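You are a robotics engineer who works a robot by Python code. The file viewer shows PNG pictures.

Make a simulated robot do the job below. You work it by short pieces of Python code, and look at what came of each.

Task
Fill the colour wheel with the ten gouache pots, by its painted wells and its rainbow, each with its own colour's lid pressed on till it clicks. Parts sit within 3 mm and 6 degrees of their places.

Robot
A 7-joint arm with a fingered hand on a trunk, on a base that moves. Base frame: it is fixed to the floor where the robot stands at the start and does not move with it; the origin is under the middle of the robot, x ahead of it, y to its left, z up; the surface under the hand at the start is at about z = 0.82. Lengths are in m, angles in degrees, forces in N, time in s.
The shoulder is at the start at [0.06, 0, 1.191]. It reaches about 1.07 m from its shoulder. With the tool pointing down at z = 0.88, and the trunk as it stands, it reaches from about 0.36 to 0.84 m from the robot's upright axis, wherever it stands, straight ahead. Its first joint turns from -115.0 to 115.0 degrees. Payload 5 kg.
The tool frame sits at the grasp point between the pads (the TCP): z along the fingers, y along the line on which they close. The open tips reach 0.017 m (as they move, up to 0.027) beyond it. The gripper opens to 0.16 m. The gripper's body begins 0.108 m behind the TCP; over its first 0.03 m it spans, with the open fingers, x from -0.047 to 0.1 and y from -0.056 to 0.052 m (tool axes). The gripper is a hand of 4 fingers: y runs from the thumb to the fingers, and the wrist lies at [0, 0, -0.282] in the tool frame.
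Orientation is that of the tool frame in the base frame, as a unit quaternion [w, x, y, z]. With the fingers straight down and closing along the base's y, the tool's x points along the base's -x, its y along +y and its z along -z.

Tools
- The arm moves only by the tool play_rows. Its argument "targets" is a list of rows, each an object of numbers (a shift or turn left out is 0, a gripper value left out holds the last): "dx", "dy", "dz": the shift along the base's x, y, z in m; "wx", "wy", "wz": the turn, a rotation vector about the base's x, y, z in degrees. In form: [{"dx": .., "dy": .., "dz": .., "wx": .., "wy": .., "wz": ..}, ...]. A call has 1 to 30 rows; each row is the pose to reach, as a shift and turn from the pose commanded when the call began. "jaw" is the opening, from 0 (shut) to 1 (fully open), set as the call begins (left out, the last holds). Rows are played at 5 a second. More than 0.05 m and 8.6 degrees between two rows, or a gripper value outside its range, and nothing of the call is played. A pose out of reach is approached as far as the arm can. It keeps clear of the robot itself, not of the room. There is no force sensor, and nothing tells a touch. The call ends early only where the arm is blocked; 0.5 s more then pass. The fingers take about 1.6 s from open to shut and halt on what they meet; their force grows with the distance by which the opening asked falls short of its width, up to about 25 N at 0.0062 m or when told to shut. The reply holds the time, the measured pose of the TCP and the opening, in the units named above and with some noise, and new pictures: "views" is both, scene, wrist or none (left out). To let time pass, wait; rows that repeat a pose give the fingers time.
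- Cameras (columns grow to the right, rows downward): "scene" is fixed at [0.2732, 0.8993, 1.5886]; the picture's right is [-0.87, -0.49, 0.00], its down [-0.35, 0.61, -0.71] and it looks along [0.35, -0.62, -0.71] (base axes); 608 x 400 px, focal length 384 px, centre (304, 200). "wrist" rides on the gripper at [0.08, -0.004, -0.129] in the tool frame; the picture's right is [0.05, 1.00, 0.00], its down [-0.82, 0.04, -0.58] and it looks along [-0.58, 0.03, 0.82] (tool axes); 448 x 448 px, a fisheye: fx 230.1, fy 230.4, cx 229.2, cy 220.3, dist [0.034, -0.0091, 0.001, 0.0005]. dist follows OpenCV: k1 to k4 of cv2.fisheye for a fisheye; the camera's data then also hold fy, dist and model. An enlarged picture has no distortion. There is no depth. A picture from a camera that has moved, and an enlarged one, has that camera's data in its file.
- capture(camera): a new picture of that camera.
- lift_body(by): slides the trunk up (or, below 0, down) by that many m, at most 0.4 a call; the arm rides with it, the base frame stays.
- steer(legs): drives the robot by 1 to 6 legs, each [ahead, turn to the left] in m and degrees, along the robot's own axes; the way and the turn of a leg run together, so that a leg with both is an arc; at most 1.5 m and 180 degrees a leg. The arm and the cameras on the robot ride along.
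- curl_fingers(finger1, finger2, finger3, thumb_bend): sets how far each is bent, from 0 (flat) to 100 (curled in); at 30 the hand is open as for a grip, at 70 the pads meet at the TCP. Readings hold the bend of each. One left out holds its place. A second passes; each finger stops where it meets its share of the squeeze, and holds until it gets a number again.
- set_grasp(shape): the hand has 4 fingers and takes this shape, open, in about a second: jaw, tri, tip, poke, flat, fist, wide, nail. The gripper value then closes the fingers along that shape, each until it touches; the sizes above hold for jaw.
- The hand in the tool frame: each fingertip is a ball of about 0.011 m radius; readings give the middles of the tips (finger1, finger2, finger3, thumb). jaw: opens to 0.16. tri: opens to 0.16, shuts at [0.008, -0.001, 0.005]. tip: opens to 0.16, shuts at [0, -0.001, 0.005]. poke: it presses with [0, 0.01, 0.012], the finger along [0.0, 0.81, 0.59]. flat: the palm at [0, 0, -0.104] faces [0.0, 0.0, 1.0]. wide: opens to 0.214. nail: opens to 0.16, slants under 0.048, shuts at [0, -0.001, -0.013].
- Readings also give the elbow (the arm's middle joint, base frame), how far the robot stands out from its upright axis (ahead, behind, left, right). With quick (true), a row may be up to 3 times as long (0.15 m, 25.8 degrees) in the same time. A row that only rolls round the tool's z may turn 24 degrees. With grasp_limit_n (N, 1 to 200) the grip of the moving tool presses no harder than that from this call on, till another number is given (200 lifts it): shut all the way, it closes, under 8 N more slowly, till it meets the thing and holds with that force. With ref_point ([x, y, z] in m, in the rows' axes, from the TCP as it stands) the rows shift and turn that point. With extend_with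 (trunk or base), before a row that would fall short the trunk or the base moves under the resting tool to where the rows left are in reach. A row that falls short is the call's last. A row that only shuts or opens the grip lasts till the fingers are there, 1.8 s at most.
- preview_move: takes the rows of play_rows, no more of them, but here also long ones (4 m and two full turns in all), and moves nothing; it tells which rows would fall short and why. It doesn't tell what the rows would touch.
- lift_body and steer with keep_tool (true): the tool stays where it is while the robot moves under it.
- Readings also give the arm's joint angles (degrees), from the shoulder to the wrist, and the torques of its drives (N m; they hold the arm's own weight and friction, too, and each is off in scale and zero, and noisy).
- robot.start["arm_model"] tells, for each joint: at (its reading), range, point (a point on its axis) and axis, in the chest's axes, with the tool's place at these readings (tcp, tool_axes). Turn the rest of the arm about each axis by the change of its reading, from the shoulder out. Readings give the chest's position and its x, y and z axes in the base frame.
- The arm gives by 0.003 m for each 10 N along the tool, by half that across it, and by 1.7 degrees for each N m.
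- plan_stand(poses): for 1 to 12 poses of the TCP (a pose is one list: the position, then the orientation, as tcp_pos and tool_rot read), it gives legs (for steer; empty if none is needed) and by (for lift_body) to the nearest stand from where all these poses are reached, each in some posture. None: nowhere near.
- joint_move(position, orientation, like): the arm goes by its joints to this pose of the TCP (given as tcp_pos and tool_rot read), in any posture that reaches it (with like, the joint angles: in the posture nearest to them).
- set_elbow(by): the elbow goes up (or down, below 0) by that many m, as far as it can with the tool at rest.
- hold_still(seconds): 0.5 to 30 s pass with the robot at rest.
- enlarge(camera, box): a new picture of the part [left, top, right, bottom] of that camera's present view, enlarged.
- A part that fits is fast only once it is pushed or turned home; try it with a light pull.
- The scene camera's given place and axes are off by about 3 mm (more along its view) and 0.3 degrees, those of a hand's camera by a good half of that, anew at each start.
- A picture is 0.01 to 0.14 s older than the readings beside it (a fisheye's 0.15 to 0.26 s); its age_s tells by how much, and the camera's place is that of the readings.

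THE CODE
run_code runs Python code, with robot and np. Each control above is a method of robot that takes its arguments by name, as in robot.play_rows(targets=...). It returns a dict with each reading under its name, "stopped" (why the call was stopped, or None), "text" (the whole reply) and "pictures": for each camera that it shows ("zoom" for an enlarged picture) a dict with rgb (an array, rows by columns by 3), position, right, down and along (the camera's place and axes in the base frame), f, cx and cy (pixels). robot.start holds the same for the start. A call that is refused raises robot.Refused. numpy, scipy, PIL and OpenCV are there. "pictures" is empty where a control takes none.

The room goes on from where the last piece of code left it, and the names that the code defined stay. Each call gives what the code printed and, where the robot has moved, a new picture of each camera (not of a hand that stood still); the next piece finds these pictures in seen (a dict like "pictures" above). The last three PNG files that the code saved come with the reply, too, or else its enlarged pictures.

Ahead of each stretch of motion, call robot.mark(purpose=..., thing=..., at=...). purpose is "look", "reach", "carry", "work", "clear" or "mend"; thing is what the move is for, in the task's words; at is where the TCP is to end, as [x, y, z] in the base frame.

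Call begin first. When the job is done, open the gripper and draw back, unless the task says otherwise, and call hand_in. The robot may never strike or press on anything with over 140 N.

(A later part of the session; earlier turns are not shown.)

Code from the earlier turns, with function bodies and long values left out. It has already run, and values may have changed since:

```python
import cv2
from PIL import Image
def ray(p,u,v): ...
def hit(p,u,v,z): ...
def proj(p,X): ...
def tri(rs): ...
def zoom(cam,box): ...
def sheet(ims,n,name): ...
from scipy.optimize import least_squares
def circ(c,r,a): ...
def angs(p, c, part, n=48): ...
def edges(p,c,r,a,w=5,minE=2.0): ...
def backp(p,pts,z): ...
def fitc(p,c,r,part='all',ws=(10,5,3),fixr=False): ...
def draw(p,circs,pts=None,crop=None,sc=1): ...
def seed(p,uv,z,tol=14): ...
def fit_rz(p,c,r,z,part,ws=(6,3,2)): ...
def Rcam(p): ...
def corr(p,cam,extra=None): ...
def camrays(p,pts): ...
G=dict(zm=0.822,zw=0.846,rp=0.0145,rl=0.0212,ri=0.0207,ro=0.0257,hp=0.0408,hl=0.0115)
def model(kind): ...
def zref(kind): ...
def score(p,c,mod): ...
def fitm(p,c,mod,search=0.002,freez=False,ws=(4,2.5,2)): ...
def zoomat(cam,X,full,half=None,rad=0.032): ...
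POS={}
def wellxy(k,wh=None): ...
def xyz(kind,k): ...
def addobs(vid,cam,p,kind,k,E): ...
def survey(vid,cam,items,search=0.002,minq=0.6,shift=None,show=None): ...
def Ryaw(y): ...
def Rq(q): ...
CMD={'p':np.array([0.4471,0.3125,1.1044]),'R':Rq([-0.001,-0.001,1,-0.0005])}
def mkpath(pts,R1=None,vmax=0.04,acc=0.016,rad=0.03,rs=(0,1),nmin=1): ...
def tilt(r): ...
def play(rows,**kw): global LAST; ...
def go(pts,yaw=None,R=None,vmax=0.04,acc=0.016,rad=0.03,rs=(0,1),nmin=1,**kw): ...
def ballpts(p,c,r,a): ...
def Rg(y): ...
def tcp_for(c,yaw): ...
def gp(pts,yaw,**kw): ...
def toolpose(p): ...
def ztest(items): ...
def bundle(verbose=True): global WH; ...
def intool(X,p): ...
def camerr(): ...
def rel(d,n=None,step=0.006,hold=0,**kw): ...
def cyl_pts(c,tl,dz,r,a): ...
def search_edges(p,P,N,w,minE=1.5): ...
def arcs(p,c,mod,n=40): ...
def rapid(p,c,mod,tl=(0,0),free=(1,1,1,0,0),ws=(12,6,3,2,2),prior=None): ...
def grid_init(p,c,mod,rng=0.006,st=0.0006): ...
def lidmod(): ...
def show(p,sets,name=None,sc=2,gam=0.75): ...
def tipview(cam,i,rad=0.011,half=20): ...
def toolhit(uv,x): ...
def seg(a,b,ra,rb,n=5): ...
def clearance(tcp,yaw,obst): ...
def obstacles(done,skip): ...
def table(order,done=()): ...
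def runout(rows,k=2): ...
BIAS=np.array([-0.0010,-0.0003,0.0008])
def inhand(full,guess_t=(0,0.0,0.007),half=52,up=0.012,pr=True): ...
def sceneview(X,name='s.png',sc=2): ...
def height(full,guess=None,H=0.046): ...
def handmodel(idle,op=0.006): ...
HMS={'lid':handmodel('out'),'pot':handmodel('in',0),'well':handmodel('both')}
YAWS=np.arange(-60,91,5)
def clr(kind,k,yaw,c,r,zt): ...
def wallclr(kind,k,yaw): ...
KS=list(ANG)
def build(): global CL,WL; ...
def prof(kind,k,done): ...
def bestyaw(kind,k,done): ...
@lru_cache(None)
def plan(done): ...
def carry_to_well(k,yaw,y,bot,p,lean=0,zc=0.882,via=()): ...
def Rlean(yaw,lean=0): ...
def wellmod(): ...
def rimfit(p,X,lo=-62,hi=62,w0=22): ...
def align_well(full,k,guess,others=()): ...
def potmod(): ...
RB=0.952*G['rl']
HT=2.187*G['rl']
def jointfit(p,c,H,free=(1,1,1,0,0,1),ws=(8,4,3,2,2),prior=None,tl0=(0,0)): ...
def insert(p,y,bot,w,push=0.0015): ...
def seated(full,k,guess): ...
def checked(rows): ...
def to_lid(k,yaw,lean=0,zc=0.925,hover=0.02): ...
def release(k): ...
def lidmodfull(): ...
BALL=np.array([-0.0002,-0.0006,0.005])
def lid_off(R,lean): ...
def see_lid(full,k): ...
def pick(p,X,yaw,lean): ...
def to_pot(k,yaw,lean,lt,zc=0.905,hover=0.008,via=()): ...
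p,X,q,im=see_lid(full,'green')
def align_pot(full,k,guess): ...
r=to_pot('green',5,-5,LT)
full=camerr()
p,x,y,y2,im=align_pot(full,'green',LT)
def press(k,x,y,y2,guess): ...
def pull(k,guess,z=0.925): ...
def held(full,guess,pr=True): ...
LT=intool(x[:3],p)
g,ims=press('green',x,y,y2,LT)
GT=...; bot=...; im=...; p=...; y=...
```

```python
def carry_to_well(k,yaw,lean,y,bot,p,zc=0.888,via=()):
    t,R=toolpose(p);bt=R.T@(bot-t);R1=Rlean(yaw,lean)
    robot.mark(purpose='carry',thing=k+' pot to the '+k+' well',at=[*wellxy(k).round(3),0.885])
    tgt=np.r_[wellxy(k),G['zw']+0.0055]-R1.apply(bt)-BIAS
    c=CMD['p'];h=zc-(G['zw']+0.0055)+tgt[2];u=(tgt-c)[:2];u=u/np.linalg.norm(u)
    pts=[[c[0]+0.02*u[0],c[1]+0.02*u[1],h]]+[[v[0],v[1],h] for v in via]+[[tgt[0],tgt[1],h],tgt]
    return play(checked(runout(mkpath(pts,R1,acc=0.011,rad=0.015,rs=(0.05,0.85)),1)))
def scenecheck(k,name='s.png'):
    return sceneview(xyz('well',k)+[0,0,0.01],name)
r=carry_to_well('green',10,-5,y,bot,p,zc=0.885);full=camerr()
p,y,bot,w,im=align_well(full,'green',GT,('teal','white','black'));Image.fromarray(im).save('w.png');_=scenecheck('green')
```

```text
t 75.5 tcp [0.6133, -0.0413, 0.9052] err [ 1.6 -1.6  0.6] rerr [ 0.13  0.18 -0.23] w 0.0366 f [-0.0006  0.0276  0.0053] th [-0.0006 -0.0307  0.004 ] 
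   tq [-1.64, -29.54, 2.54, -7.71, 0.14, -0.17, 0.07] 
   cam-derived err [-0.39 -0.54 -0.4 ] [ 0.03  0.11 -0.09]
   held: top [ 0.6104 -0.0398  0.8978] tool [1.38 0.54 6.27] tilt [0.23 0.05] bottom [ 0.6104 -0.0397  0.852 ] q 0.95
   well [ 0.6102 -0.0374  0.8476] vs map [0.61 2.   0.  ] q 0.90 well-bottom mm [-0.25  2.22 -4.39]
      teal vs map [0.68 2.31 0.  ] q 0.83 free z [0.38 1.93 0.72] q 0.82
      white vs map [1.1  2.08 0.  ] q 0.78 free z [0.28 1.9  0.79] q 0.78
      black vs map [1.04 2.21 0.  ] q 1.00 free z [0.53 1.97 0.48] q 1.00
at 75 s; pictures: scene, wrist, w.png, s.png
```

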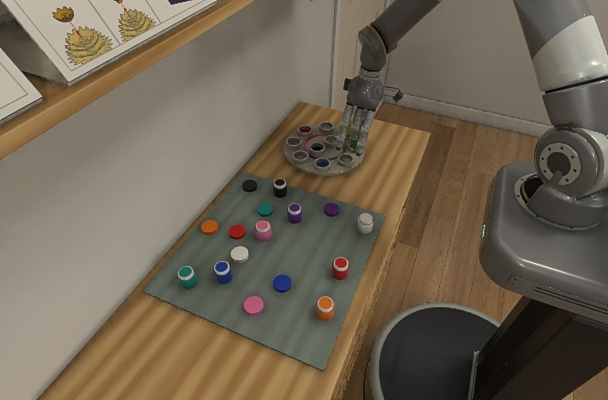

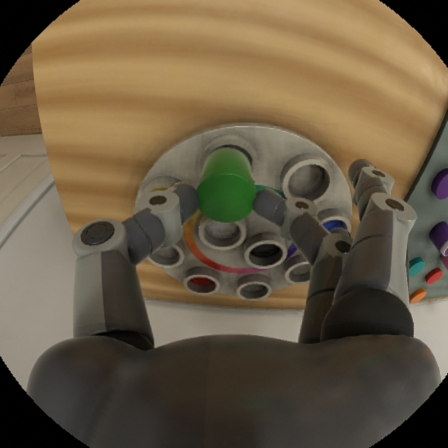

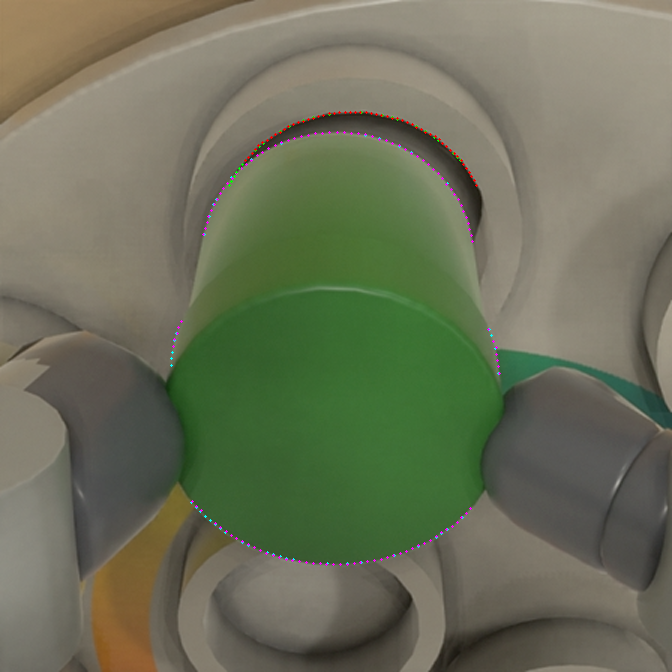

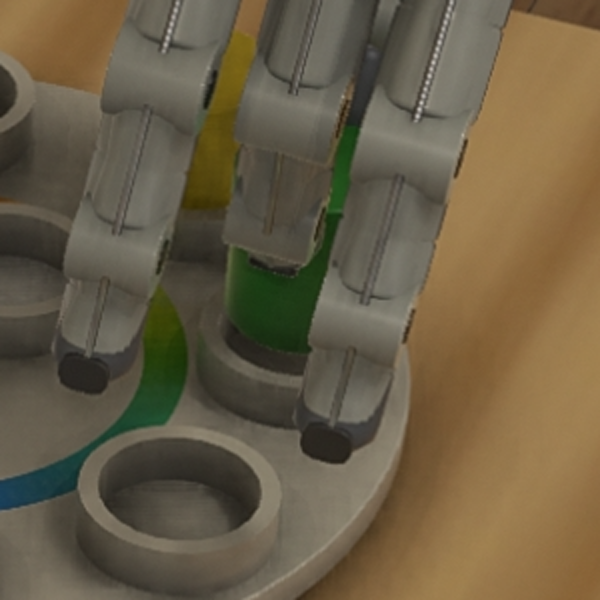

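```python
DONE={'yellow'}
def seated(full,k,guess):
    p,x,im=inhand(full,guess);X=xyz('well',k);h=x[2]-G['zw']
    print('   lid top above rim %.1f (seated %.1f)'%(h*1000,(HT-0.014)*1000),'xy vs map',((x[:2]-X[:2])*1000).round(1))
    return abs(h-(HT-0.014))<0.0035,show(p,[],sc=1.2)
def wheelcheck(name='s.png'):
    p=corr(zoom('scene',[276,108,376,178]),'scene');out=[]
    for j in KS:
        if j in DONE:
            X=xyz('well',j)+[0,0,HT-0.014];md=[(-0.0003,G['rl'],90,270),(-0.0003,G['rl']-0.0002,-90,90)];x,q,pts,P=rapid(p,X,md,free=(1,1,0,0,0),ws=(5,3,2))
            out.append('%s* %s q%.1f'%(j,((x[:2]-X[:2])*1000).round(1),q))
        else:
            X=xyz('well',j);c,q,E=fitm(p,X,model('well'),0.0012)
            if q>0.55: out.append('%s %s'%(j,((c-X)[:2]*1000).round(1)))
    print('   scene:',' | '.join(out))
    Image.fromarray(cv2.resize(p['rgb'],None,fx=1.5,fy=1.5,interpolation=cv2.INTER_CUBIC)).save(name)
def to_lid(k,yaw,lean=0,zc=0.925,hover=0.02,via=()):
    R1=Rlean(yaw,lean);tgt=xyz('lid',k)-lid_off(R1.as_matrix(),lean)+[0,0,hover]-BIAS;c=CMD['p']
    robot.mark(purpose='reach',thing=k+' lid',at=[*POS['lid',k].round(3),0.845])
    rows=runout(mkpath([[c[0],c[1],zc]]+[[v[0],v[1],zc] for v in via]+[[tgt[0],tgt[1],zc],tgt],R1,vmax=0.048,acc=0.012,rad=0.02,rs=(0.12,0.84)),1)
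    return play(checked(rows))
r=insert(p,y,bot,w);full=camerr();ok,im0=seated(full,'green',GT)
if ok:
    release('green');DONE.add('green')
    for kind in HMS: print(kind,dict(zip(YAWS.tolist(),(prof(kind,'white',DONE)*1000).round().astype(int).tolist())))
    r=to_lid('white',-60);full=camerr();p,X,q,im=see_lid(full,'white');sheet([im0,im],2,'w.png');wheelcheck()
else: Image.fromarray(im0).save('w.png')
```

```text
t 77.1 tcp [0.61, -0.0388, 0.8859] err [-1.5 -1.5  1.2] rerr [-0.3  -0.18 -0.14] w 0.0365 f [-0.0006  0.0276  0.0053] th [-0.0006 -0.0307  0.004 ] 
   tq [-2.71, -27.89, 3.66, -6.66, 0.43, -0.14, 0.06] 
   cam-derived err [-1.29 -0.54  1.56] [-0.31 -0.08 -0.14]
   lid top [ 0.6094 -0.0375  0.8797] tool [1.29 0.53 6.44] q 0.66 | free tilt: tool [1.29 0.56 5.92] [-0.6  1.3] 0.72
   lid top above rim 32.2 (seated 31.9) xy vs map [-0.2  2. ]
t 78.6 tcp [0.6119, -0.0382, 0.886] err [ 0.4 -0.9  1.3] rerr [-0.18 -0.17 -0.14] w 0.0511 f [-0.0002  0.0367  0.0064] th [-0.0002 -0.0384  0.0045] 
   tq [-1.37, -29.43, 2.64, -7.52, 0.23, -0.12, 0.0] 
lid {-60: 12, -55: 2, -50: -8, -45: -12, -40: -12, -35: -12, -30: -10, -25: -3, -20: -12, -15: -12, -10: -12, -5: -12, 0: -12, 5: -12, 10: -12, 15: -12, 20: -11, 25: -7, 30: -2, 35: 3, 40: 4, 45: 5, 50: 5, 55: 7, 60: 8, 65: 11, 70: 12, 75: 12, 80: 13, 85: 12, 90: 12}
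pot {-60: 26, -55: 30, -50: 35, -45: 42, -40: 46, -35: 39, -30: 34, -25: 30, -20: 27, -15: 26, -10: 28, -5: 31, 0: 36, 5: 34, 10: 30, 15: 27, 20: 26, 25: 28, 30: 31, 35: 36, 40: 41, 45: 48, 50: 55, 55: 54, 60: 52, 65: 51, 70: 50, 75: 50, 80: 49, 85: 49, 90: 50}
well {-60: 10, -55: 6, -50: 3, -45: 1, -40: -2, -35: -4, -30: -5, -25: -6, -20: -6, -15: -6, -10: -5, -5: -3, 0: 0, 5: 2, 10: 5, 15: 9, 20: 12, 25: 15, 30: 19, 35: 22, 40: 26, 45: 22, 50: 16, 55: 9, 60: 2, 65: -4, 70: -9, 75: -12, 80: -12, 85: -12, 90: -8}
t 82.5 tcp [0.6859, 0.4818, 0.8649] err [ 0.2 -0.8  1.3] rerr [-0.26  0.02 -0.  ] w 0.0512 f [-0.0002  0.0367  0.0064] th [-0.0002 -0.0384  0.0045] 
   tq [-0.8, -33.7, 0.47, -8.22, 0.19, -0.23, 0.0] 
   cam-derived err [-1.2   0.93  0.98] [-0.33  0.16  0.19]
   lid [0.6834 0.4827 0.8378] vs map [-0.9  0.9  0.5] tool [-0.08 -1.22 26.79] q 0.99
   scene: red [0.  0.1] | orange [0.  0.1] | yellow* [0.1 0.3] q1.0 | green* [0.3 0.7] q0.9 | teal [ 0. -0.] | blue [-0. -0.] | purple [-0.1 -0. ] | pink [-0.   0.1] | black [-0.  0.] | white [-0.1  0. ]
at 83 s; pictures: scene, wrist, w.png, s.png
```

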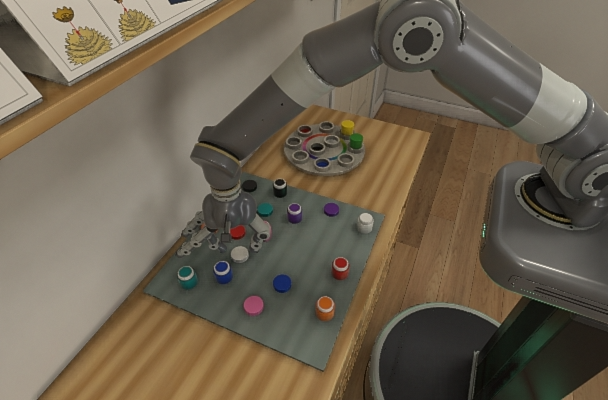

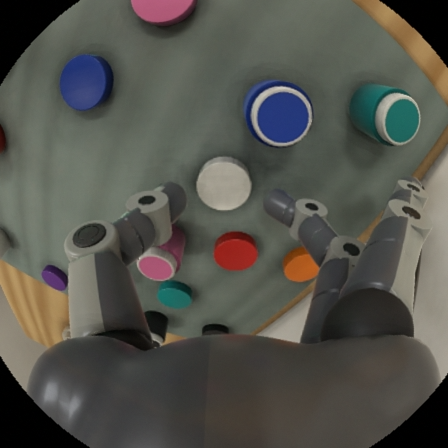

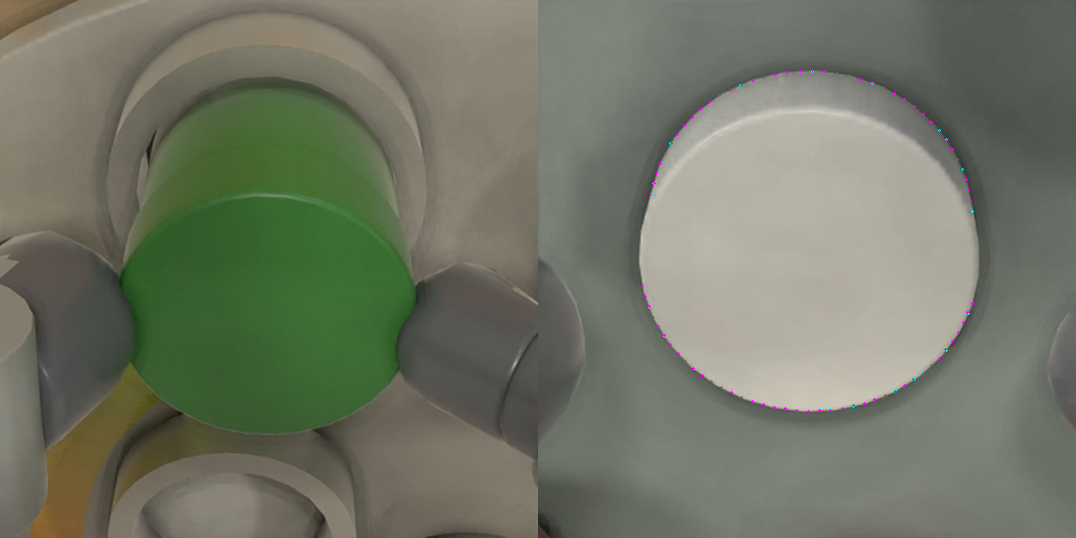

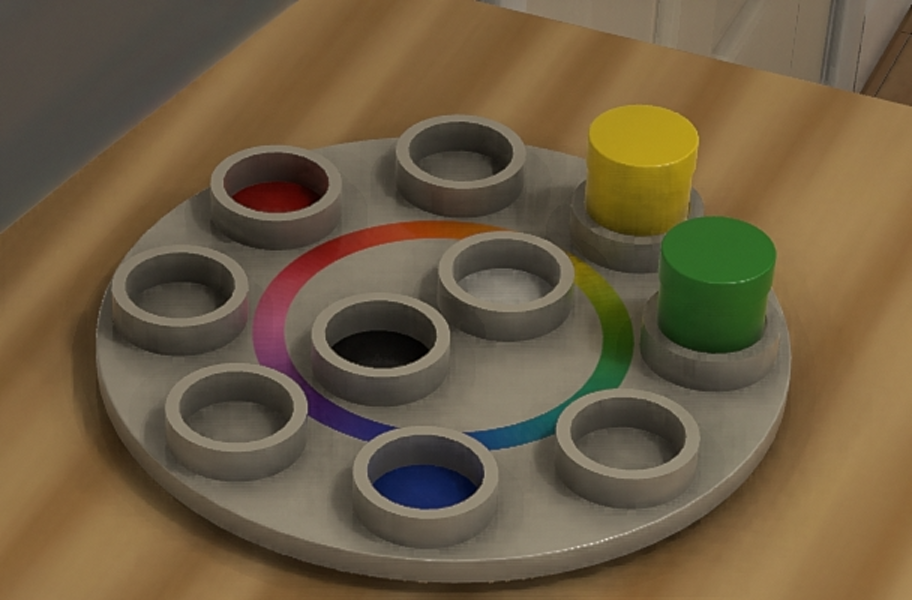

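```python
def lid_to_pot(k,p,X,yl,yp,lean=0,via=()):
    global LT
    pick(p,X,yl,lean);full=camerr()
    p,x,im=inhand(full,(0,-0.0005,0.008));LT=intool(x[:3],p)
    assert abs(LT[0])<0.0025 and LT[2]<0.0098 and 0.034<LAST['gripper_width']<0.044,('check grip',LT)
    to_pot(k,yp,lean,LT+[0,0.0003,0.0005],via=via);full=camerr()
    assert LAST['gripper_width']>0.03,'lid lost'
    p,x,y,y2,im2=align_pot(full,k,LT);LT=intool(x[:3],p)
    sheet([im[:,60:612],im2[:,60:612]],2,'w.png');sceneview(xyz('pot',k))
    return p,x,y,y2
p,x,y,y2=lid_to_pot('white',p,X,-60,5)
```

```text
descend [ -0.7  -0.3 -19.7]
t 83.7 tcp [0.6853, 0.4827, 0.8462] err [0.2 0.5 2.3] rerr [-0.06 -0.1   0.16] w 0.0519 f [-0.0002  0.0367  0.0064] th [-0.0002 -0.0384  0.0045] 
   tq [-1.19, -31.81, 0.2, -6.97, 0.06, -0.14, -0.05] 
t 84.4 tcp [0.6847, 0.4813, 0.8465] err [-0.4 -0.9  2.6] rerr [-0.2   0.11  0.25] w 0.0421 f [0.     0.031  0.0053] th [ 0.     -0.0344  0.0039] 
   tq [-1.35, -31.21, 0.0, -8.53, 0.12, -0.66, -0.03] 
   cam-derived err [-1.66 -0.67  1.43] [-0.29  0.29  0.15]
   lid top [0.6836 0.4808 0.8373] tool [-0.76 -0.15  8.02] q 1.0 | free tilt: tool [-0.77 -0.13  8.11] [-0.3 -0. ] 1.0
t 88.6 tcp [0.4541, 0.2516, 0.8961] err [-1.2  1.2  0.9] rerr [-0.23  0.1  -0.07] w 0.0376 f [0.     0.0278 0.0062] th [-0.0005 -0.0312  0.0044] 
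   tq [-1.72, -19.58, 1.55, -4.33, 0.06, -0.09, 0.05] 
   cam-derived err [-1.44  0.36  0.46] [-0.22  0.15 -0.08]
   lid top [0.4547 0.2505 0.887 ] tool [-0.93 -0.27  8.63] q 1.0 | free tilt: tool [-0.91 -0.39  8.57] [0.7 0.2] 0.99
   pot [0.4542 0.2509 0.868 ] vs map [-0.8  0.6  0. ] q 1.00 free z [0.4544 0.2509 0.867 ] q 1.00 pot-lid mm [ -0.56   0.34 -19.05] [ -0.3    0.36 -19.97]
at 89 s; pictures: scene, wrist, w.png, s.png
```

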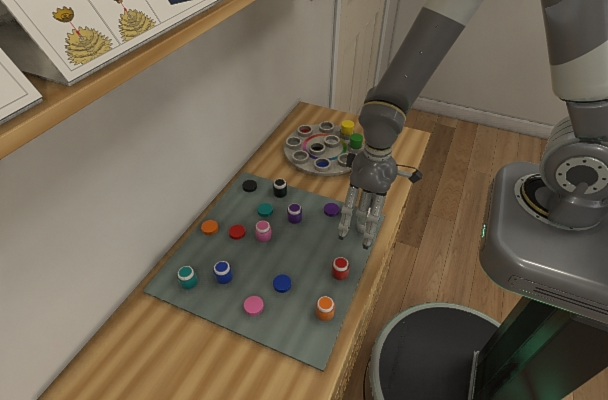

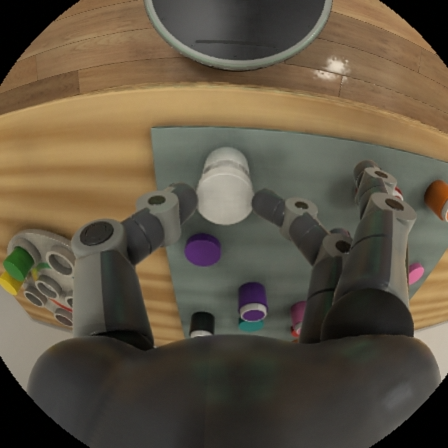

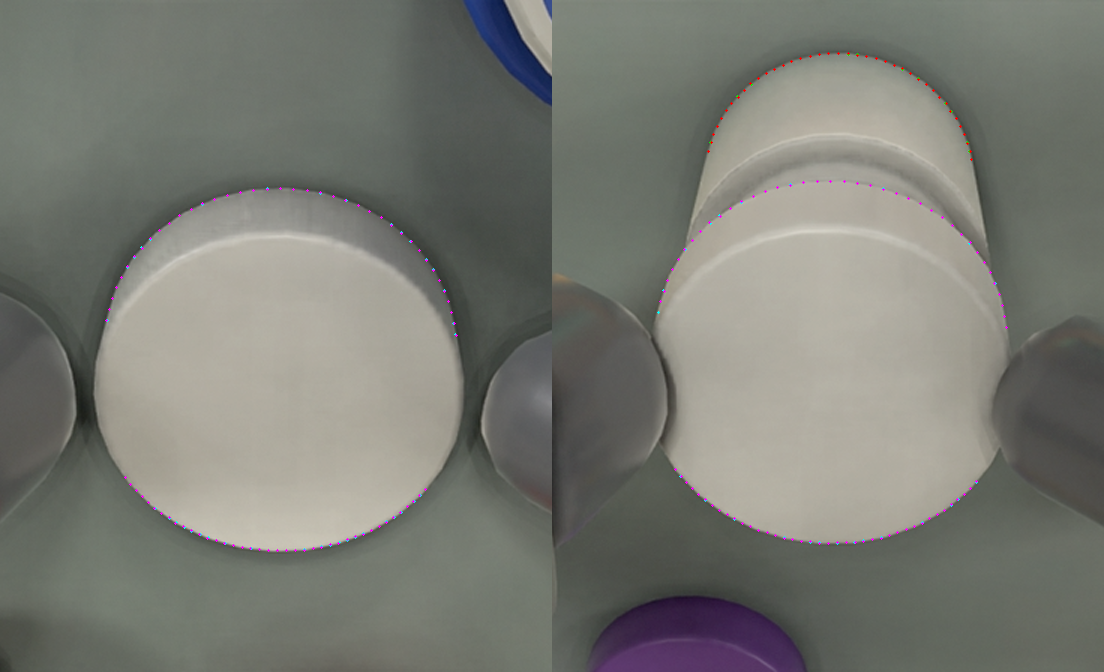

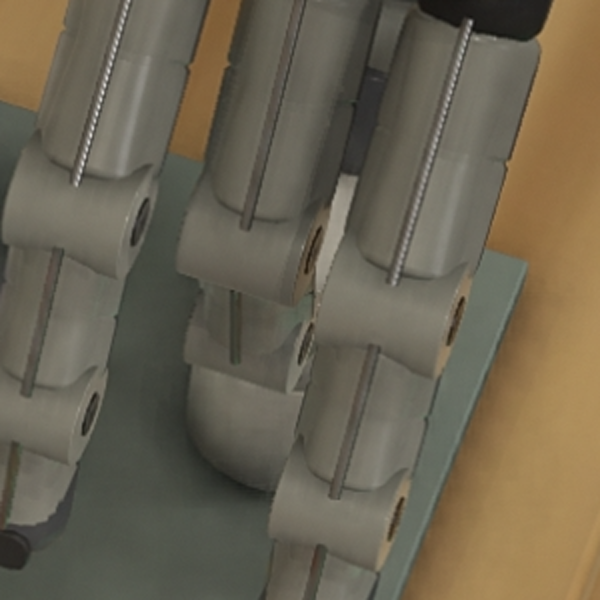

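```python
def press_and_carry(k,x,y,y2,yw,lean=0,others=(),via=()):
    global GT
    g,ims=press(k,x,y,y2,LT)
    if g is None:
        sheet(ims,3,'x.png');raise RuntimeError('lid not on')
    p,y,bot,im=pull(k,g);ims.append(im);GT=intool(y[:3],p)
    sheet([cv2.resize(i[:,100:572],None,fx=0.7,fy=0.7,interpolation=cv2.INTER_AREA) for i in ims],3,'x.png')
    _,q,_,_=jointfit(p,y[:3],HT,free=(1,1,1,1,1,0),ws=(2,),tl0=y[3:5])
    assert q>0.7 and np.abs(np.degrees(y[3:5])).max()<4,('pot not along?',q)
    carry_to_well(k,yw,lean,y,bot,p,via=via);full=camerr()
    p,y,bot,w,im=align_well(full,k,GT,others);Image.fromarray(im).save('w.png');scenecheck(k)
    return p,y,bot,w
p,y,bot,w=press_and_carry('white',x,y,y2,30,0,('teal','red'))
```

```text
t 90.2 tcp [0.4539, 0.2507, 0.8787] err [-0.9 -0.   4. ] rerr [-0.11 -0.   -0.07] w 0.0381 f [0.     0.0278 0.0062] th [-0.0005 -0.0312  0.0044] 
   tq [-1.57, -17.13, 2.32, -3.06, 0.15, -0.1, 0.05] 
   H 45.76 q 1.00 lid top [0.4556 0.2495 0.8714] tool [-1.11 -0.18  7.31]
t 91.4 tcp [0.4543, 0.2505, 0.869] err [-0.5 -0.2  2.8] rerr [ 0.   -0.11 -0.07] w 0.0367 f [-0.0005  0.0269  0.004 ] th [-0.0006 -0.0299  0.0035] 
   tq [-1.32, -16.33, 2.39, -3.03, 0.26, -0.13, -0.02] 
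   cam-derived err [-1.47 -0.32  2.44] [-0.21 -0.05 -0.04]
   H 44.48 q 0.75 lid top [0.4532 0.2497 0.8728] tool [ 0.18 -0.71 -4.16]
t 93.4 tcp [0.4544, 0.2516, 0.9256] err [-0.4  0.9  0.6] rerr [-0.11 -0.   -0.07] w 0.0355 f [-0.0001  0.0265  0.0057] th [-0.0006 -0.0299  0.0035] 
   tq [-1.25, -17.44, 1.69, -5.64, 0.18, 0.01, -0.02] 
   cam-derived err [-0.55  1.55 -0.05] [-0.25  0.08 -0.01]
   held: top [0.4561 0.2534 0.9255] tool [-1.87  0.93 -0.58] tilt [-3.37  1.06] bottom [0.4552 0.2507 0.8797] q 0.93
t 96.7 tcp [0.6876, -0.0277, 0.8988] err [-1.   0.1  1.3] rerr [-0.16 -0.28 -0.09] w 0.0355 f [-0.0001  0.0265  0.0057] th [-0.0006 -0.0299  0.0035] 
   tq [-1.23, -33.66, 3.52, -9.16, 0.15, -0.13, 0.03] 
   cam-derived err [-0.92 -1.12  0.2 ] [-0.22 -0.3  -0.14]
   held: top [ 0.688  -0.0279  0.8995] tool [-0.78  0.72 -1.85] tilt [-2.51 -1.71] bottom [ 0.6893 -0.0299  0.8537] q 0.89
   well [ 0.6887 -0.0292  0.8476] vs map [-0.43 -0.24  0.  ] q 0.83 well-bottom mm [-0.69  0.7  -6.15]
      teal vs map [-0.58 -0.13  0.  ] q 0.92 free z [-0.54 -0.43  0.53] q 0.92
      red vs map [ 0.42 -0.04  0.  ] q 0.58 free z [-0.89 -0.47  1.27] q 0.56
at 97 s; pictures: scene, wrist, x.png, w.png, s.png
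```

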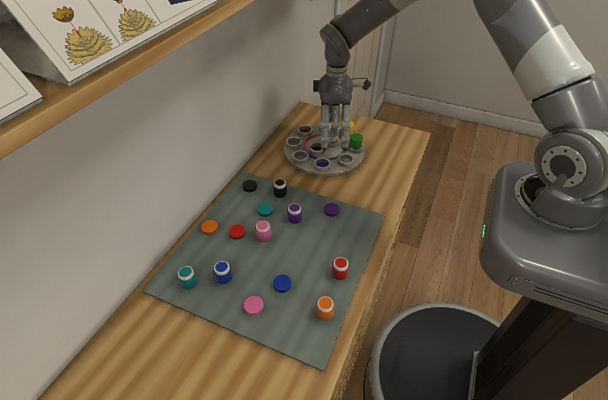

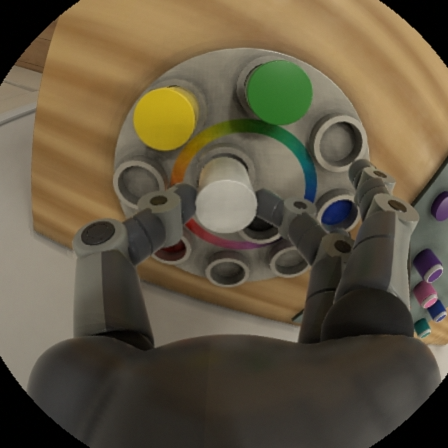

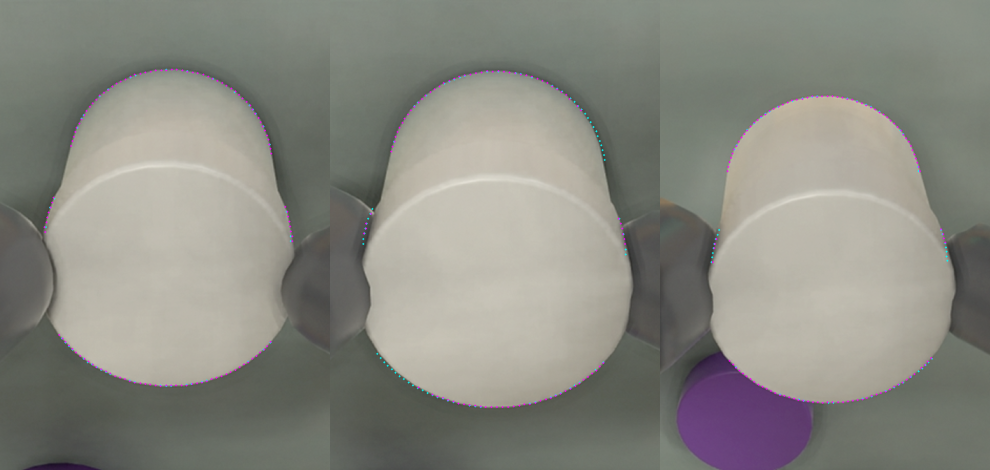

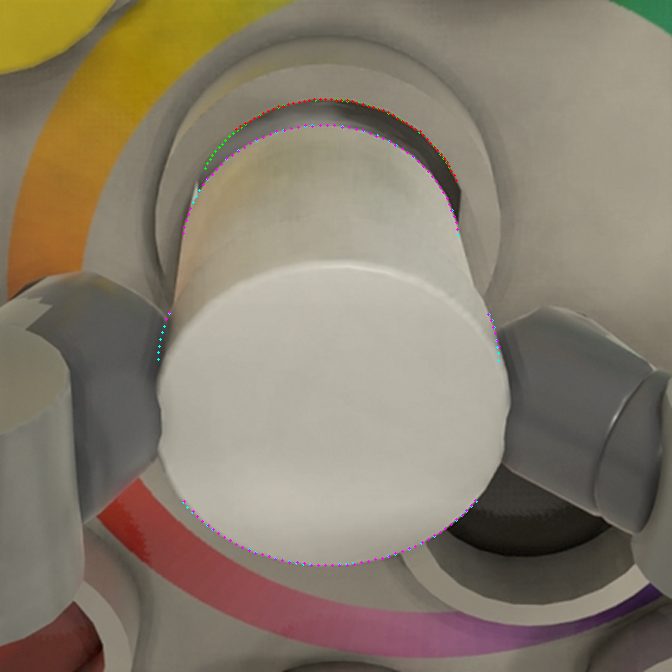

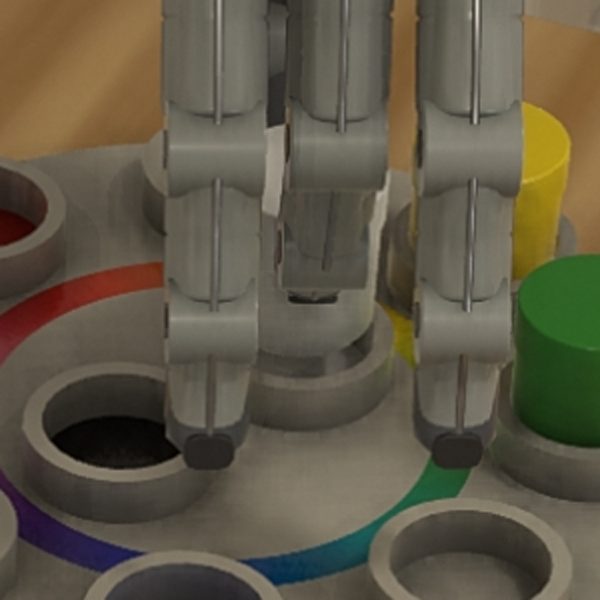

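```python
def press(k,x,y,y2,guess):
    d=(y+y2)/2-x[:3];D=-d[2]
    robot.mark(purpose='work',thing='press the '+k+' lid home',at=[*POS['pot',k].round(3),0.875])
    zs=[0.003,D-0.0122,D-0.009,D-0.006,D-0.0035,D-0.0015,D-0.0005]
    play([dict(dx=float(d[0]),dy=float(d[1]),dz=float(-z)) for z in zs])
    full=corr(robot.capture(camera='wrist')['pictures']['wrist'],'wrist');p,h,a=height(full,guess-[0,0,0.001],HT+0.001)
    if h[5]>HT+0.0045: return None,[a]
    play([dict(dz=-z) for z in(0.0005,0.002,0.004,0.006,0.008,0.008)],grasp_limit_n=25);full=camerr();p,h,b=height(full,guess-[0,0,0.004],HT)
    return intool(h[:3],p),[a,b]
def finish_and_next(k,p,y,bot,w,nxt,yl,lean=0,via=()):
    g=intool(y[:3],p);insert(p,y,bot,w);full=camerr();ok,im0=seated(full,k,g)
    if not ok:
        Image.fromarray(im0).save('w.png');raise RuntimeError('not seated')
    release(k);DONE.add(k)
    to_lid(nxt,yl,lean,via=via);full=camerr();p,X,q,im=see_lid(full,nxt);sheet([im0,im],2,'w.png');wheelcheck()
    return p,X
def showprof(k,done):
    for kind in HMS: print(kind,' '.join('%d:%d'%(a,b) for a,b in zip(YAWS,prof(kind,k,done)*1000) if b>5))
showprof('teal',DONE|{'white'})
y=y.copy();y[3:5]=np.radians([-3.0,-1.1]);w=w+[-0.00025,-0.00015,0.0006]
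p,X=finish_and_next('white',p,y,bot,w,'teal',-35)
```

```text
lid -55:6 -50:10 -45:12 -40:15 -35:13 -30:9 -25:5 60:6 65:11 70:9 75:5
pot -20:13 -15:22 -10:25 -5:27 0:30 5:33 10:36 15:39 20:42 25:44 30:40 35:38 40:35 45:34 50:33 55:32 60:33 65:30 70:27 75:26 80:19 85:12 90:6
well -60:31 -55:28 -50:24 -45:21 -40:17 -35:14 -30:11 -25:8 -20:5 20:5 25:7 30:10 35:13 40:16 45:19 50:23 55:26 60:27 65:28 70:30 75:32 80:34 85:37 90:40
t 98.5 tcp [0.689, -0.0292, 0.8787] err [0.5 0.3 2.2] rerr [-0.21 -0.01  0.38] w 0.0358 f [-0.0001  0.0265  0.0057] th [-0.0006 -0.0299  0.0035] 
   tq [-1.2, -32.43, 3.35, -8.41, 0.1, -0.09, -0.01] 
   cam-derived err [-0.65 -0.73  0.57] [-0.41 -0.09  0.3 ]
   lid top [ 0.6885 -0.0293  0.8789] tool [-1.06  0.58 -1.81] q 0.79 | free tilt: tool [-0.95  0.51 -1.8 ] [ 0.6 -0.2] 0.79
   lid top above rim 31.3 (seated 31.9) xy vs map [-0.6 -0.4]
t 100.0 tcp [0.688, -0.03, 0.8774] err [-0.5 -0.5  0.9] rerr [-0.21 -0.01  0.38] w 0.0525 f [-0.0003  0.0359  0.0057] th [-0.0008 -0.0385  0.004 ] 
   tq [-1.57, -33.76, 3.62, -8.5, 0.15, 0.04, 0.01] 
t 103.5 tcp [0.7134, 0.328, 0.8643] err [-0.5  1.   0.7] rerr [-0.22  0.07  0.2 ] w 0.0527 f [-0.0003  0.0359  0.0057] th [-0.0002 -0.039   0.0044] 
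   tq [-0.89, -32.55, 1.13, -8.47, 0.14, -0.25, 0.06] 
   cam-derived err [-0.39  0.92  1.14] [-0.3   0.16  0.21]
   lid [0.7142 0.3264 0.8383] vs map [1.5 0.2 1.1] tool [-1.45 -0.75 26.39] q 0.89
   scene: red [-0.  0.] | orange [0.  0.1] | yellow* [0.1 0.3] q1.0 | green* [0.3 0.7] q0.9 | teal [ 0. -0.] | blue [-0.  0.] | purple [-0.1 -0. ] | pink [-0.  0.] | black [-0.  0.] | white* [-0.1 -0.9] q0.9
at 103 s; pictures: scene, wrist, w.png, s.png
```

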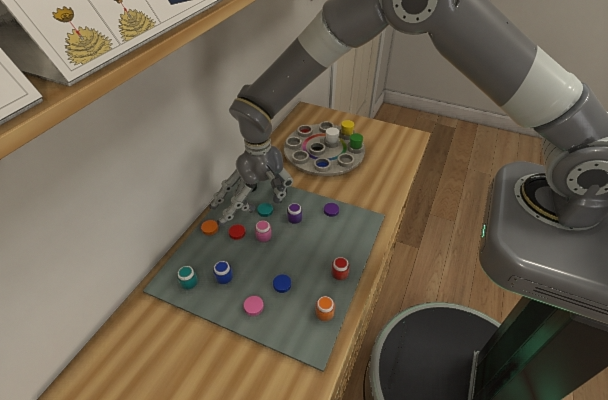

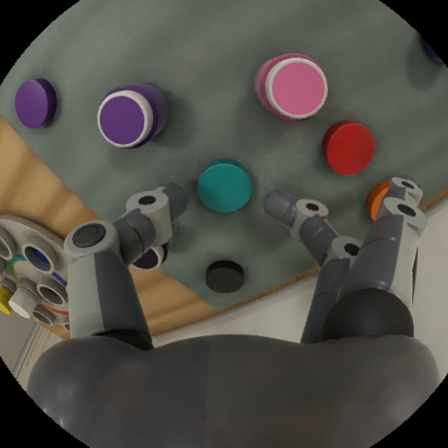

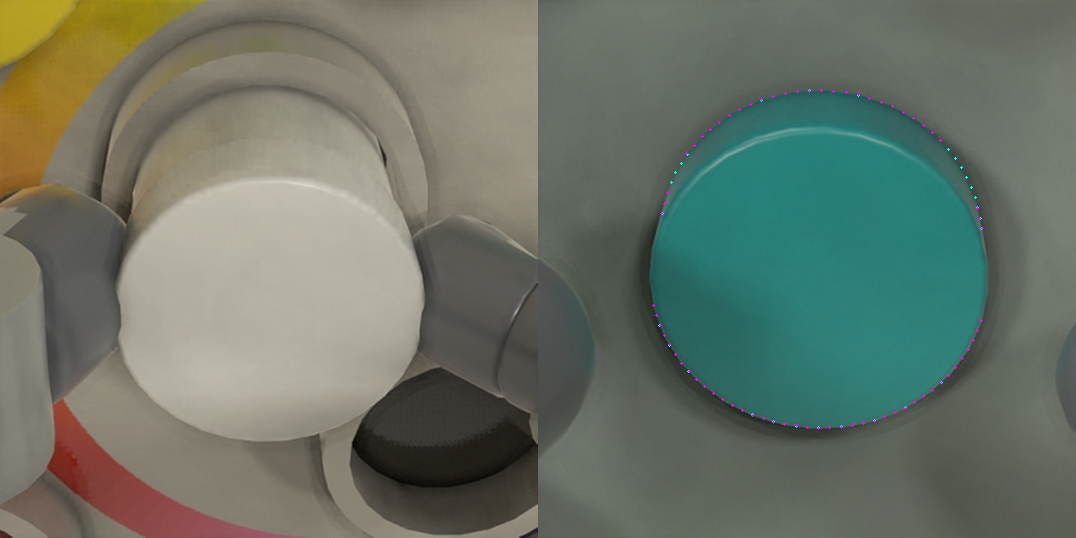

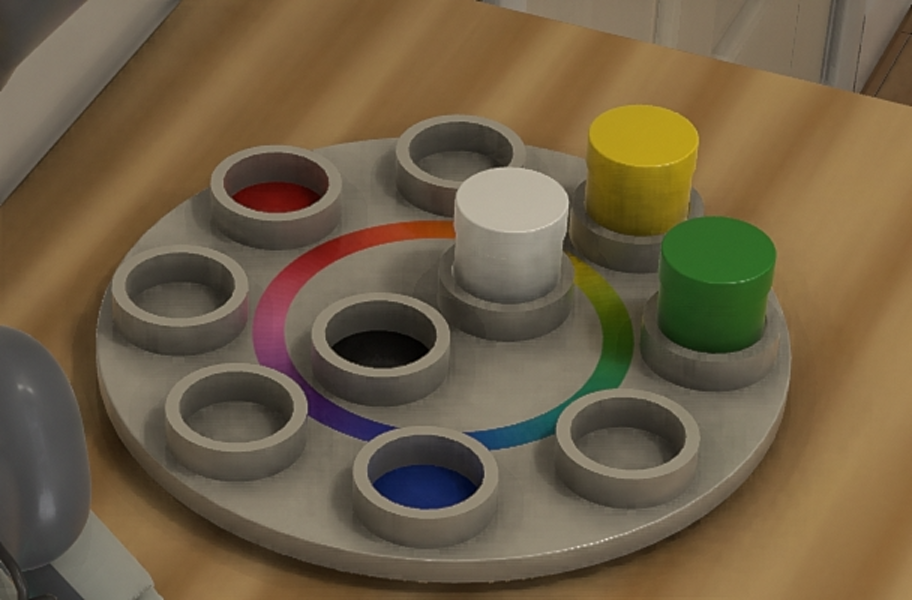

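```python
p,x,y,y2=lid_to_pot('teal',p,X,-35,12)
```

```text
descend [  0.9  -0.9 -19.3]
t 104.6 tcp [0.7145, 0.3262, 0.8467] err [-0.3  0.1  2.4] rerr [-0.11  0.03  0.2 ] w 0.0528 f [-0.0003  0.0359  0.0057] th [-0.0002 -0.039   0.0044] 
   tq [-1.32, -31.19, 1.04, -7.05, 0.2, -0.13, 0.05] 
t 105.5 tcp [0.7148, 0.3267, 0.8469] err [0.  0.6 2.6] rerr [-0.11  0.03  0.2 ] w 0.0394 f [0.0003 0.0318 0.0059] th [-0.0004 -0.0301  0.0039] 
   tq [-0.45, -30.9, 0.95, -6.62, 0.01, 0.05, -0.02] 
   cam-derived err [0.03 1.74 1.72] [ 0.04 -0.04  0.13]
   lid top [0.715  0.3293 0.8384] tool [0.68 1.32 7.59] q 0.96 | free tilt: tool [0.67 1.34 7.79] [-0.4 -0.5] 0.96
t 109.1 tcp [0.7421, 0.6007, 0.896] err [-1.3  1.5  1.2] rerr [-0.34 -0.04 -0.29] w 0.0375 f [0.0005 0.0308 0.0061] th [-0.0004 -0.0301  0.0039] 
   tq [-1.01, -38.62, 2.72, -10.51, 0.23, -0.15, 0.02] 
   cam-derived err [-0.68  0.82 -1.59] [-0.5  -0.11 -0.22]
   lid top [0.7421 0.6016 0.884 ] tool [0.32 1.77 9.15] q 0.96 | free tilt: tool [0.33 1.6  9.13] [1.1 0.2] 0.95
   pot [0.7412 0.6005 0.868 ] vs map [-0.3  0.1  0. ] q 0.88 free z [0.7422 0.6007 0.8642] q 1.00 pot-lid mm [ -0.93  -1.15 -16.03] [  0.11  -0.89 -19.84]
at 109 s; pictures: scene, wrist, w.png, s.png
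```

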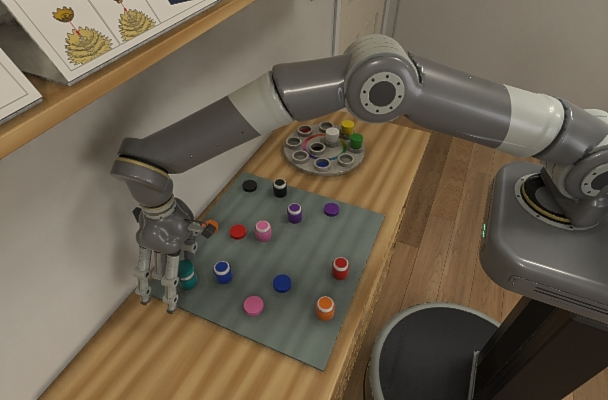

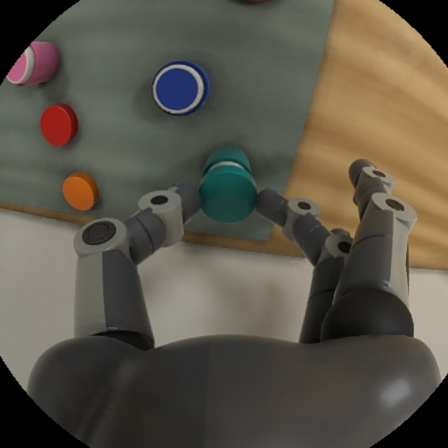

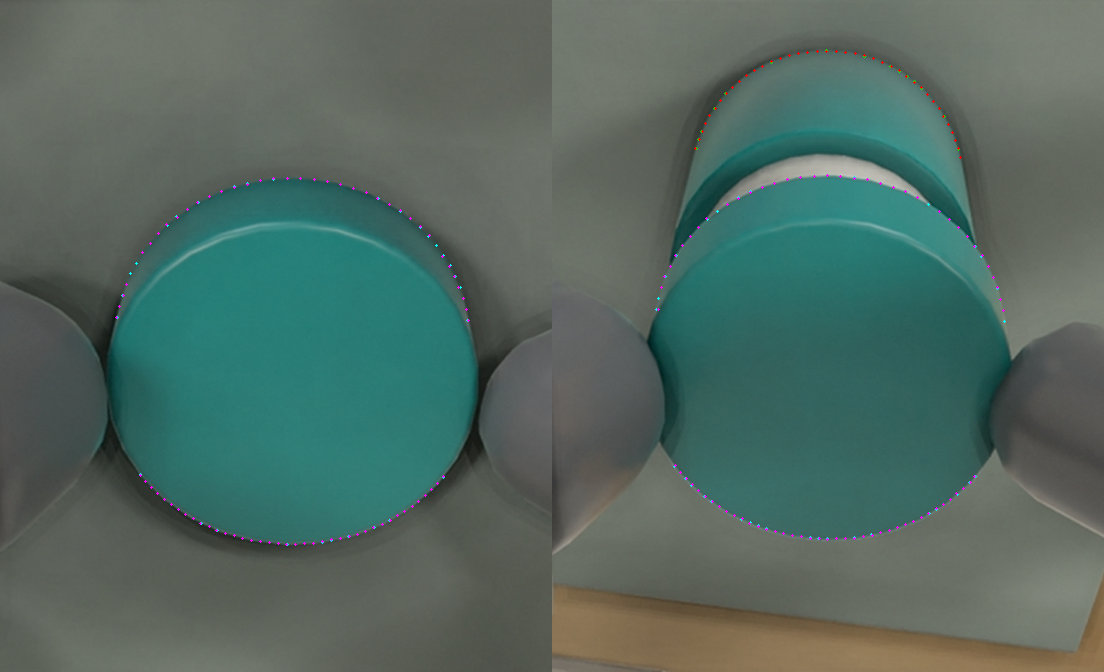

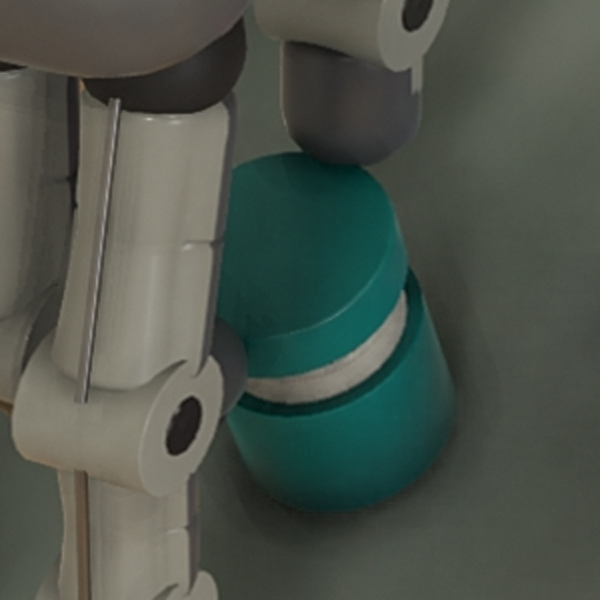

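```python
def blend(y,y2): 
    m=0.3*y+0.7*y2;return m,m
p,y,bot,w=press_and_carry('teal',x,*blend(y,y2),40,0,('black','blue'))
```

```text
t 110.6 tcp [0.7421, 0.5979, 0.8816] err [-1.1 -0.3  5. ] rerr [-0.33 -0.15 -0.29] w 0.0377 f [0.0005 0.0308 0.0061] th [-0.0004 -0.0301  0.0039] 
   tq [-1.7, -35.11, 2.35, -8.98, 0.15, -0.17, 0.06] 
   H 46.02 q 0.93 lid top [0.7407 0.5996 0.8718] tool [0.38 1.87 8.58]
t 112.4 tcp [0.7428, 0.5982, 0.8785] err [-0.4 -0.   9.9] rerr [-0.19 -0.37  0.06] w 0.0379 f [0.     0.0298 0.0045] th [ 0.0001 -0.0284  0.0032] 
   tq [-2.17, -26.9, 2.65, -5.81, 0.52, -0.27, 0.02] 
   cam-derived err [-0.84 -0.16  7.67] [-0.17 -0.29  0.01]
   H 45.68 q 0.97 lid top [0.7411 0.6002 0.8701] tool [0.87 2.36 6.08]
t 114.4 tcp [0.7425, 0.5985, 0.9261] err [-0.7  0.3  1.1] rerr [-0.24  0.09  0.17] w 0.0276 f [-0.0003  0.021   0.0041] th [-0.0002 -0.0232  0.0029] 
   tq [-1.42, -38.18, 2.43, -10.94, 0.13, -0.04, 0.0] 
   cam-derived err [-2.3  -0.15  0.37] [-0.2   0.12  0.13]
   held: top [0.7459 0.6039 0.909 ] tool [-6.17  4.66 16.3 ] tilt [-1.17  5.55] bottom [0.7415 0.6029 0.8634] q 0.38
Traceback (most recent call last):
  File "code44", line 3, in <module>
    p,y,bot,w=press_and_carry('teal',x,*blend(y,y2),40,0,('black','blue'))
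              ~~~~~~~~~~~~~~~^^^^^^^^^^^^^^^^^^^^^^^^^^^^^^^^^^^^^^^^^^^^^
  File "code41", line 9, in press_and_carry
    assert q>0.7 and np.abs(np.degrees(y[3:5])).max()<4,('pot not along?',q)
           ^^^^^^^^^^^^^^^^^^^^^^^^^^^^^^^^^^^^^^^^^^^^
AssertionError: ('pot not along?', np.float64(0.375))
at 114 s; pictures: scene, wrist, x.png
```

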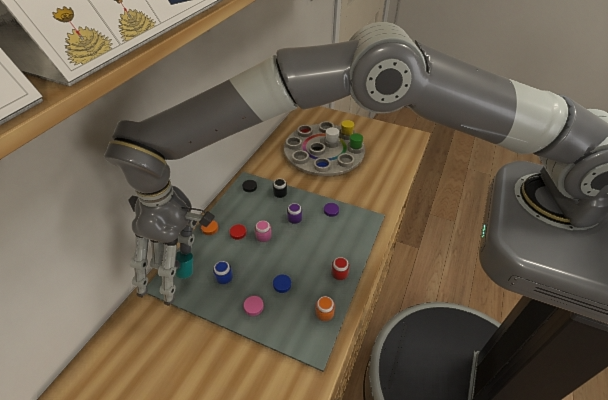

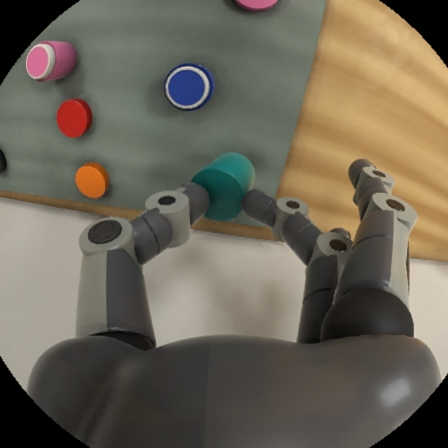

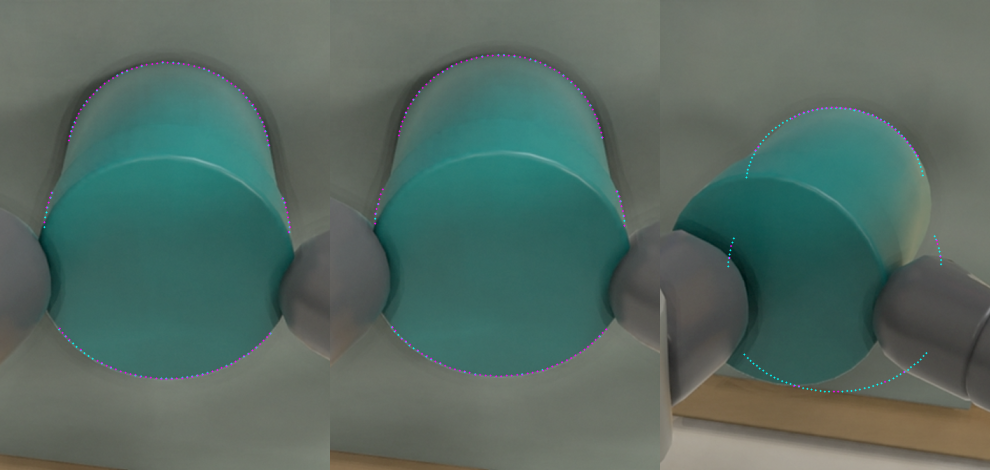

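```python
full=corr(robot.capture(camera='wrist')['pictures']['wrist'],'wrist')
p=zoomat('wrist',np.array([0.742,0.6,0.89]),full,half=65);show(p,[],'w.png',1.8)
ps_,_=sceneview(np.array([0.742,0.6,0.87]),sc=3)
```

```text
at 114 s; pictures: w.png, s.png
```

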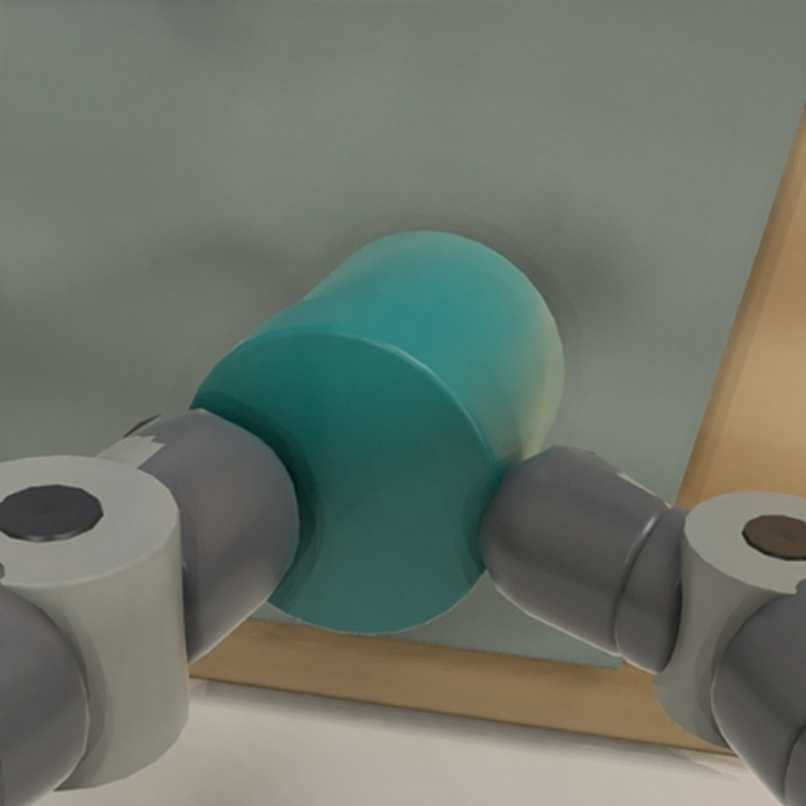

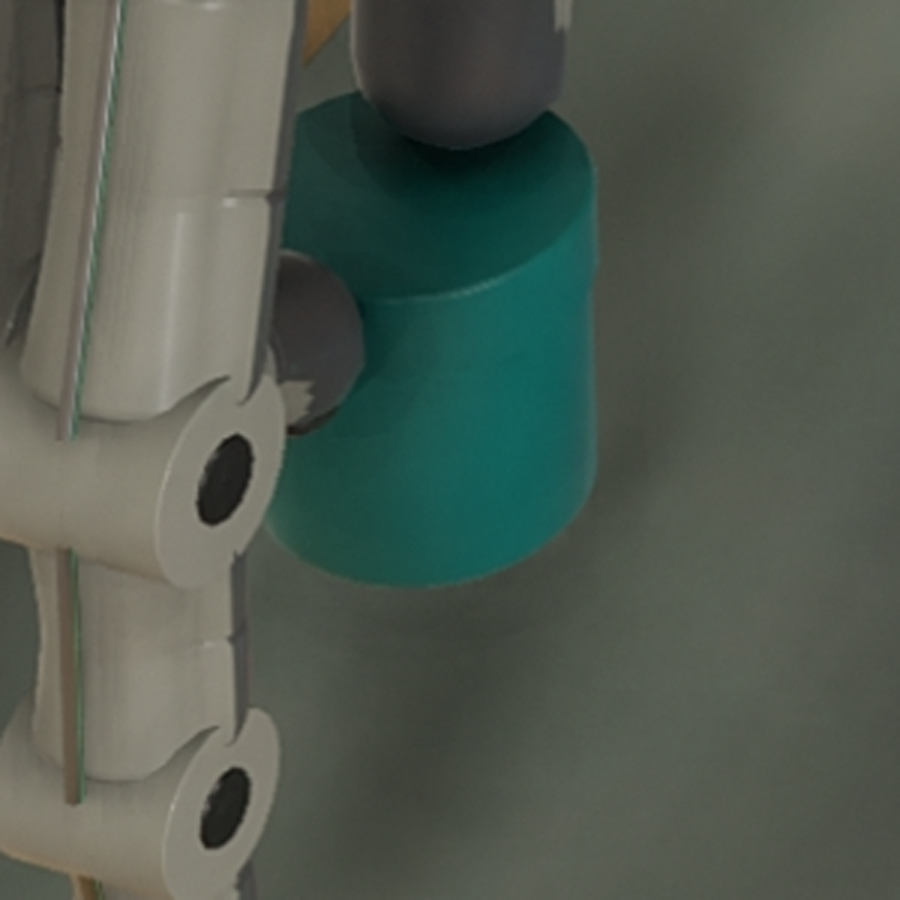

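```python
P_=p
def uv(a): return np.array(a,float)/1.8
top=uv([(192,408),(215,368),(250,343),(300,331),(350,337),(400,356),(450,398),(482,450),(478,578),(440,615),(380,633),(320,628),(275,606)])
botp=uv([(360,250),(390,235),(425,231),(470,240),(520,275),(550,320),(563,370),(555,420),(538,450)])
def dist_curve(pts,C):
    return np.array([np.min(np.linalg.norm(C-q,axis=1)) for q in pts])
aa=np.linspace(0,2*np.pi,1500)
def res(x):
    return np.r_[dist_curve(top,proj(P_,cyl_pts(x[:3],x[3:5],-0.0002,G['rl']-0.0002,aa))),dist_curve(botp,proj(P_,cyl_pts(x[:3],x[3:5],-HT+0.0015,RB-0.0002,aa)))]
s=least_squares(res,[0.742,0.597,0.91,0.45,0.1],x_scale=[1e-3]*3+[0.02]*2,diff_step=None);xt=s.x
bot=cyl_pts(xt[:3],xt[3:5],-HT,0,np.zeros(1))[0]
print(xt[:3].round(4),np.degrees(xt[3:]).round(1),'rms px',np.sqrt(np.mean(s.fun**2)),'bottom',bot.round(4),'tool',intool(xt[:3],P_))
cs=[cyl_pts(xt[:3],xt[3:5],0,G['rl'],aa[::20]),cyl_pts(xt[:3],xt[3:5],-HT+0.0015,RB,aa[::20])]
show(P_,[(proj(P_,c),(255,255,0)) for c in cs],'w.png',1.5);show(ps_,[(proj(ps_,c),(255,255,0)) for c in cs],'s.png',2)
```

```text
[0.7426 0.5912 0.9128] [17.3  2.8] rms px 0.9223873948110025 bottom [0.7405 0.6049 0.8691] tool [-0.00027546 -0.00699961  0.01256268]
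at 114 s; pictures: w.png, s.png
```

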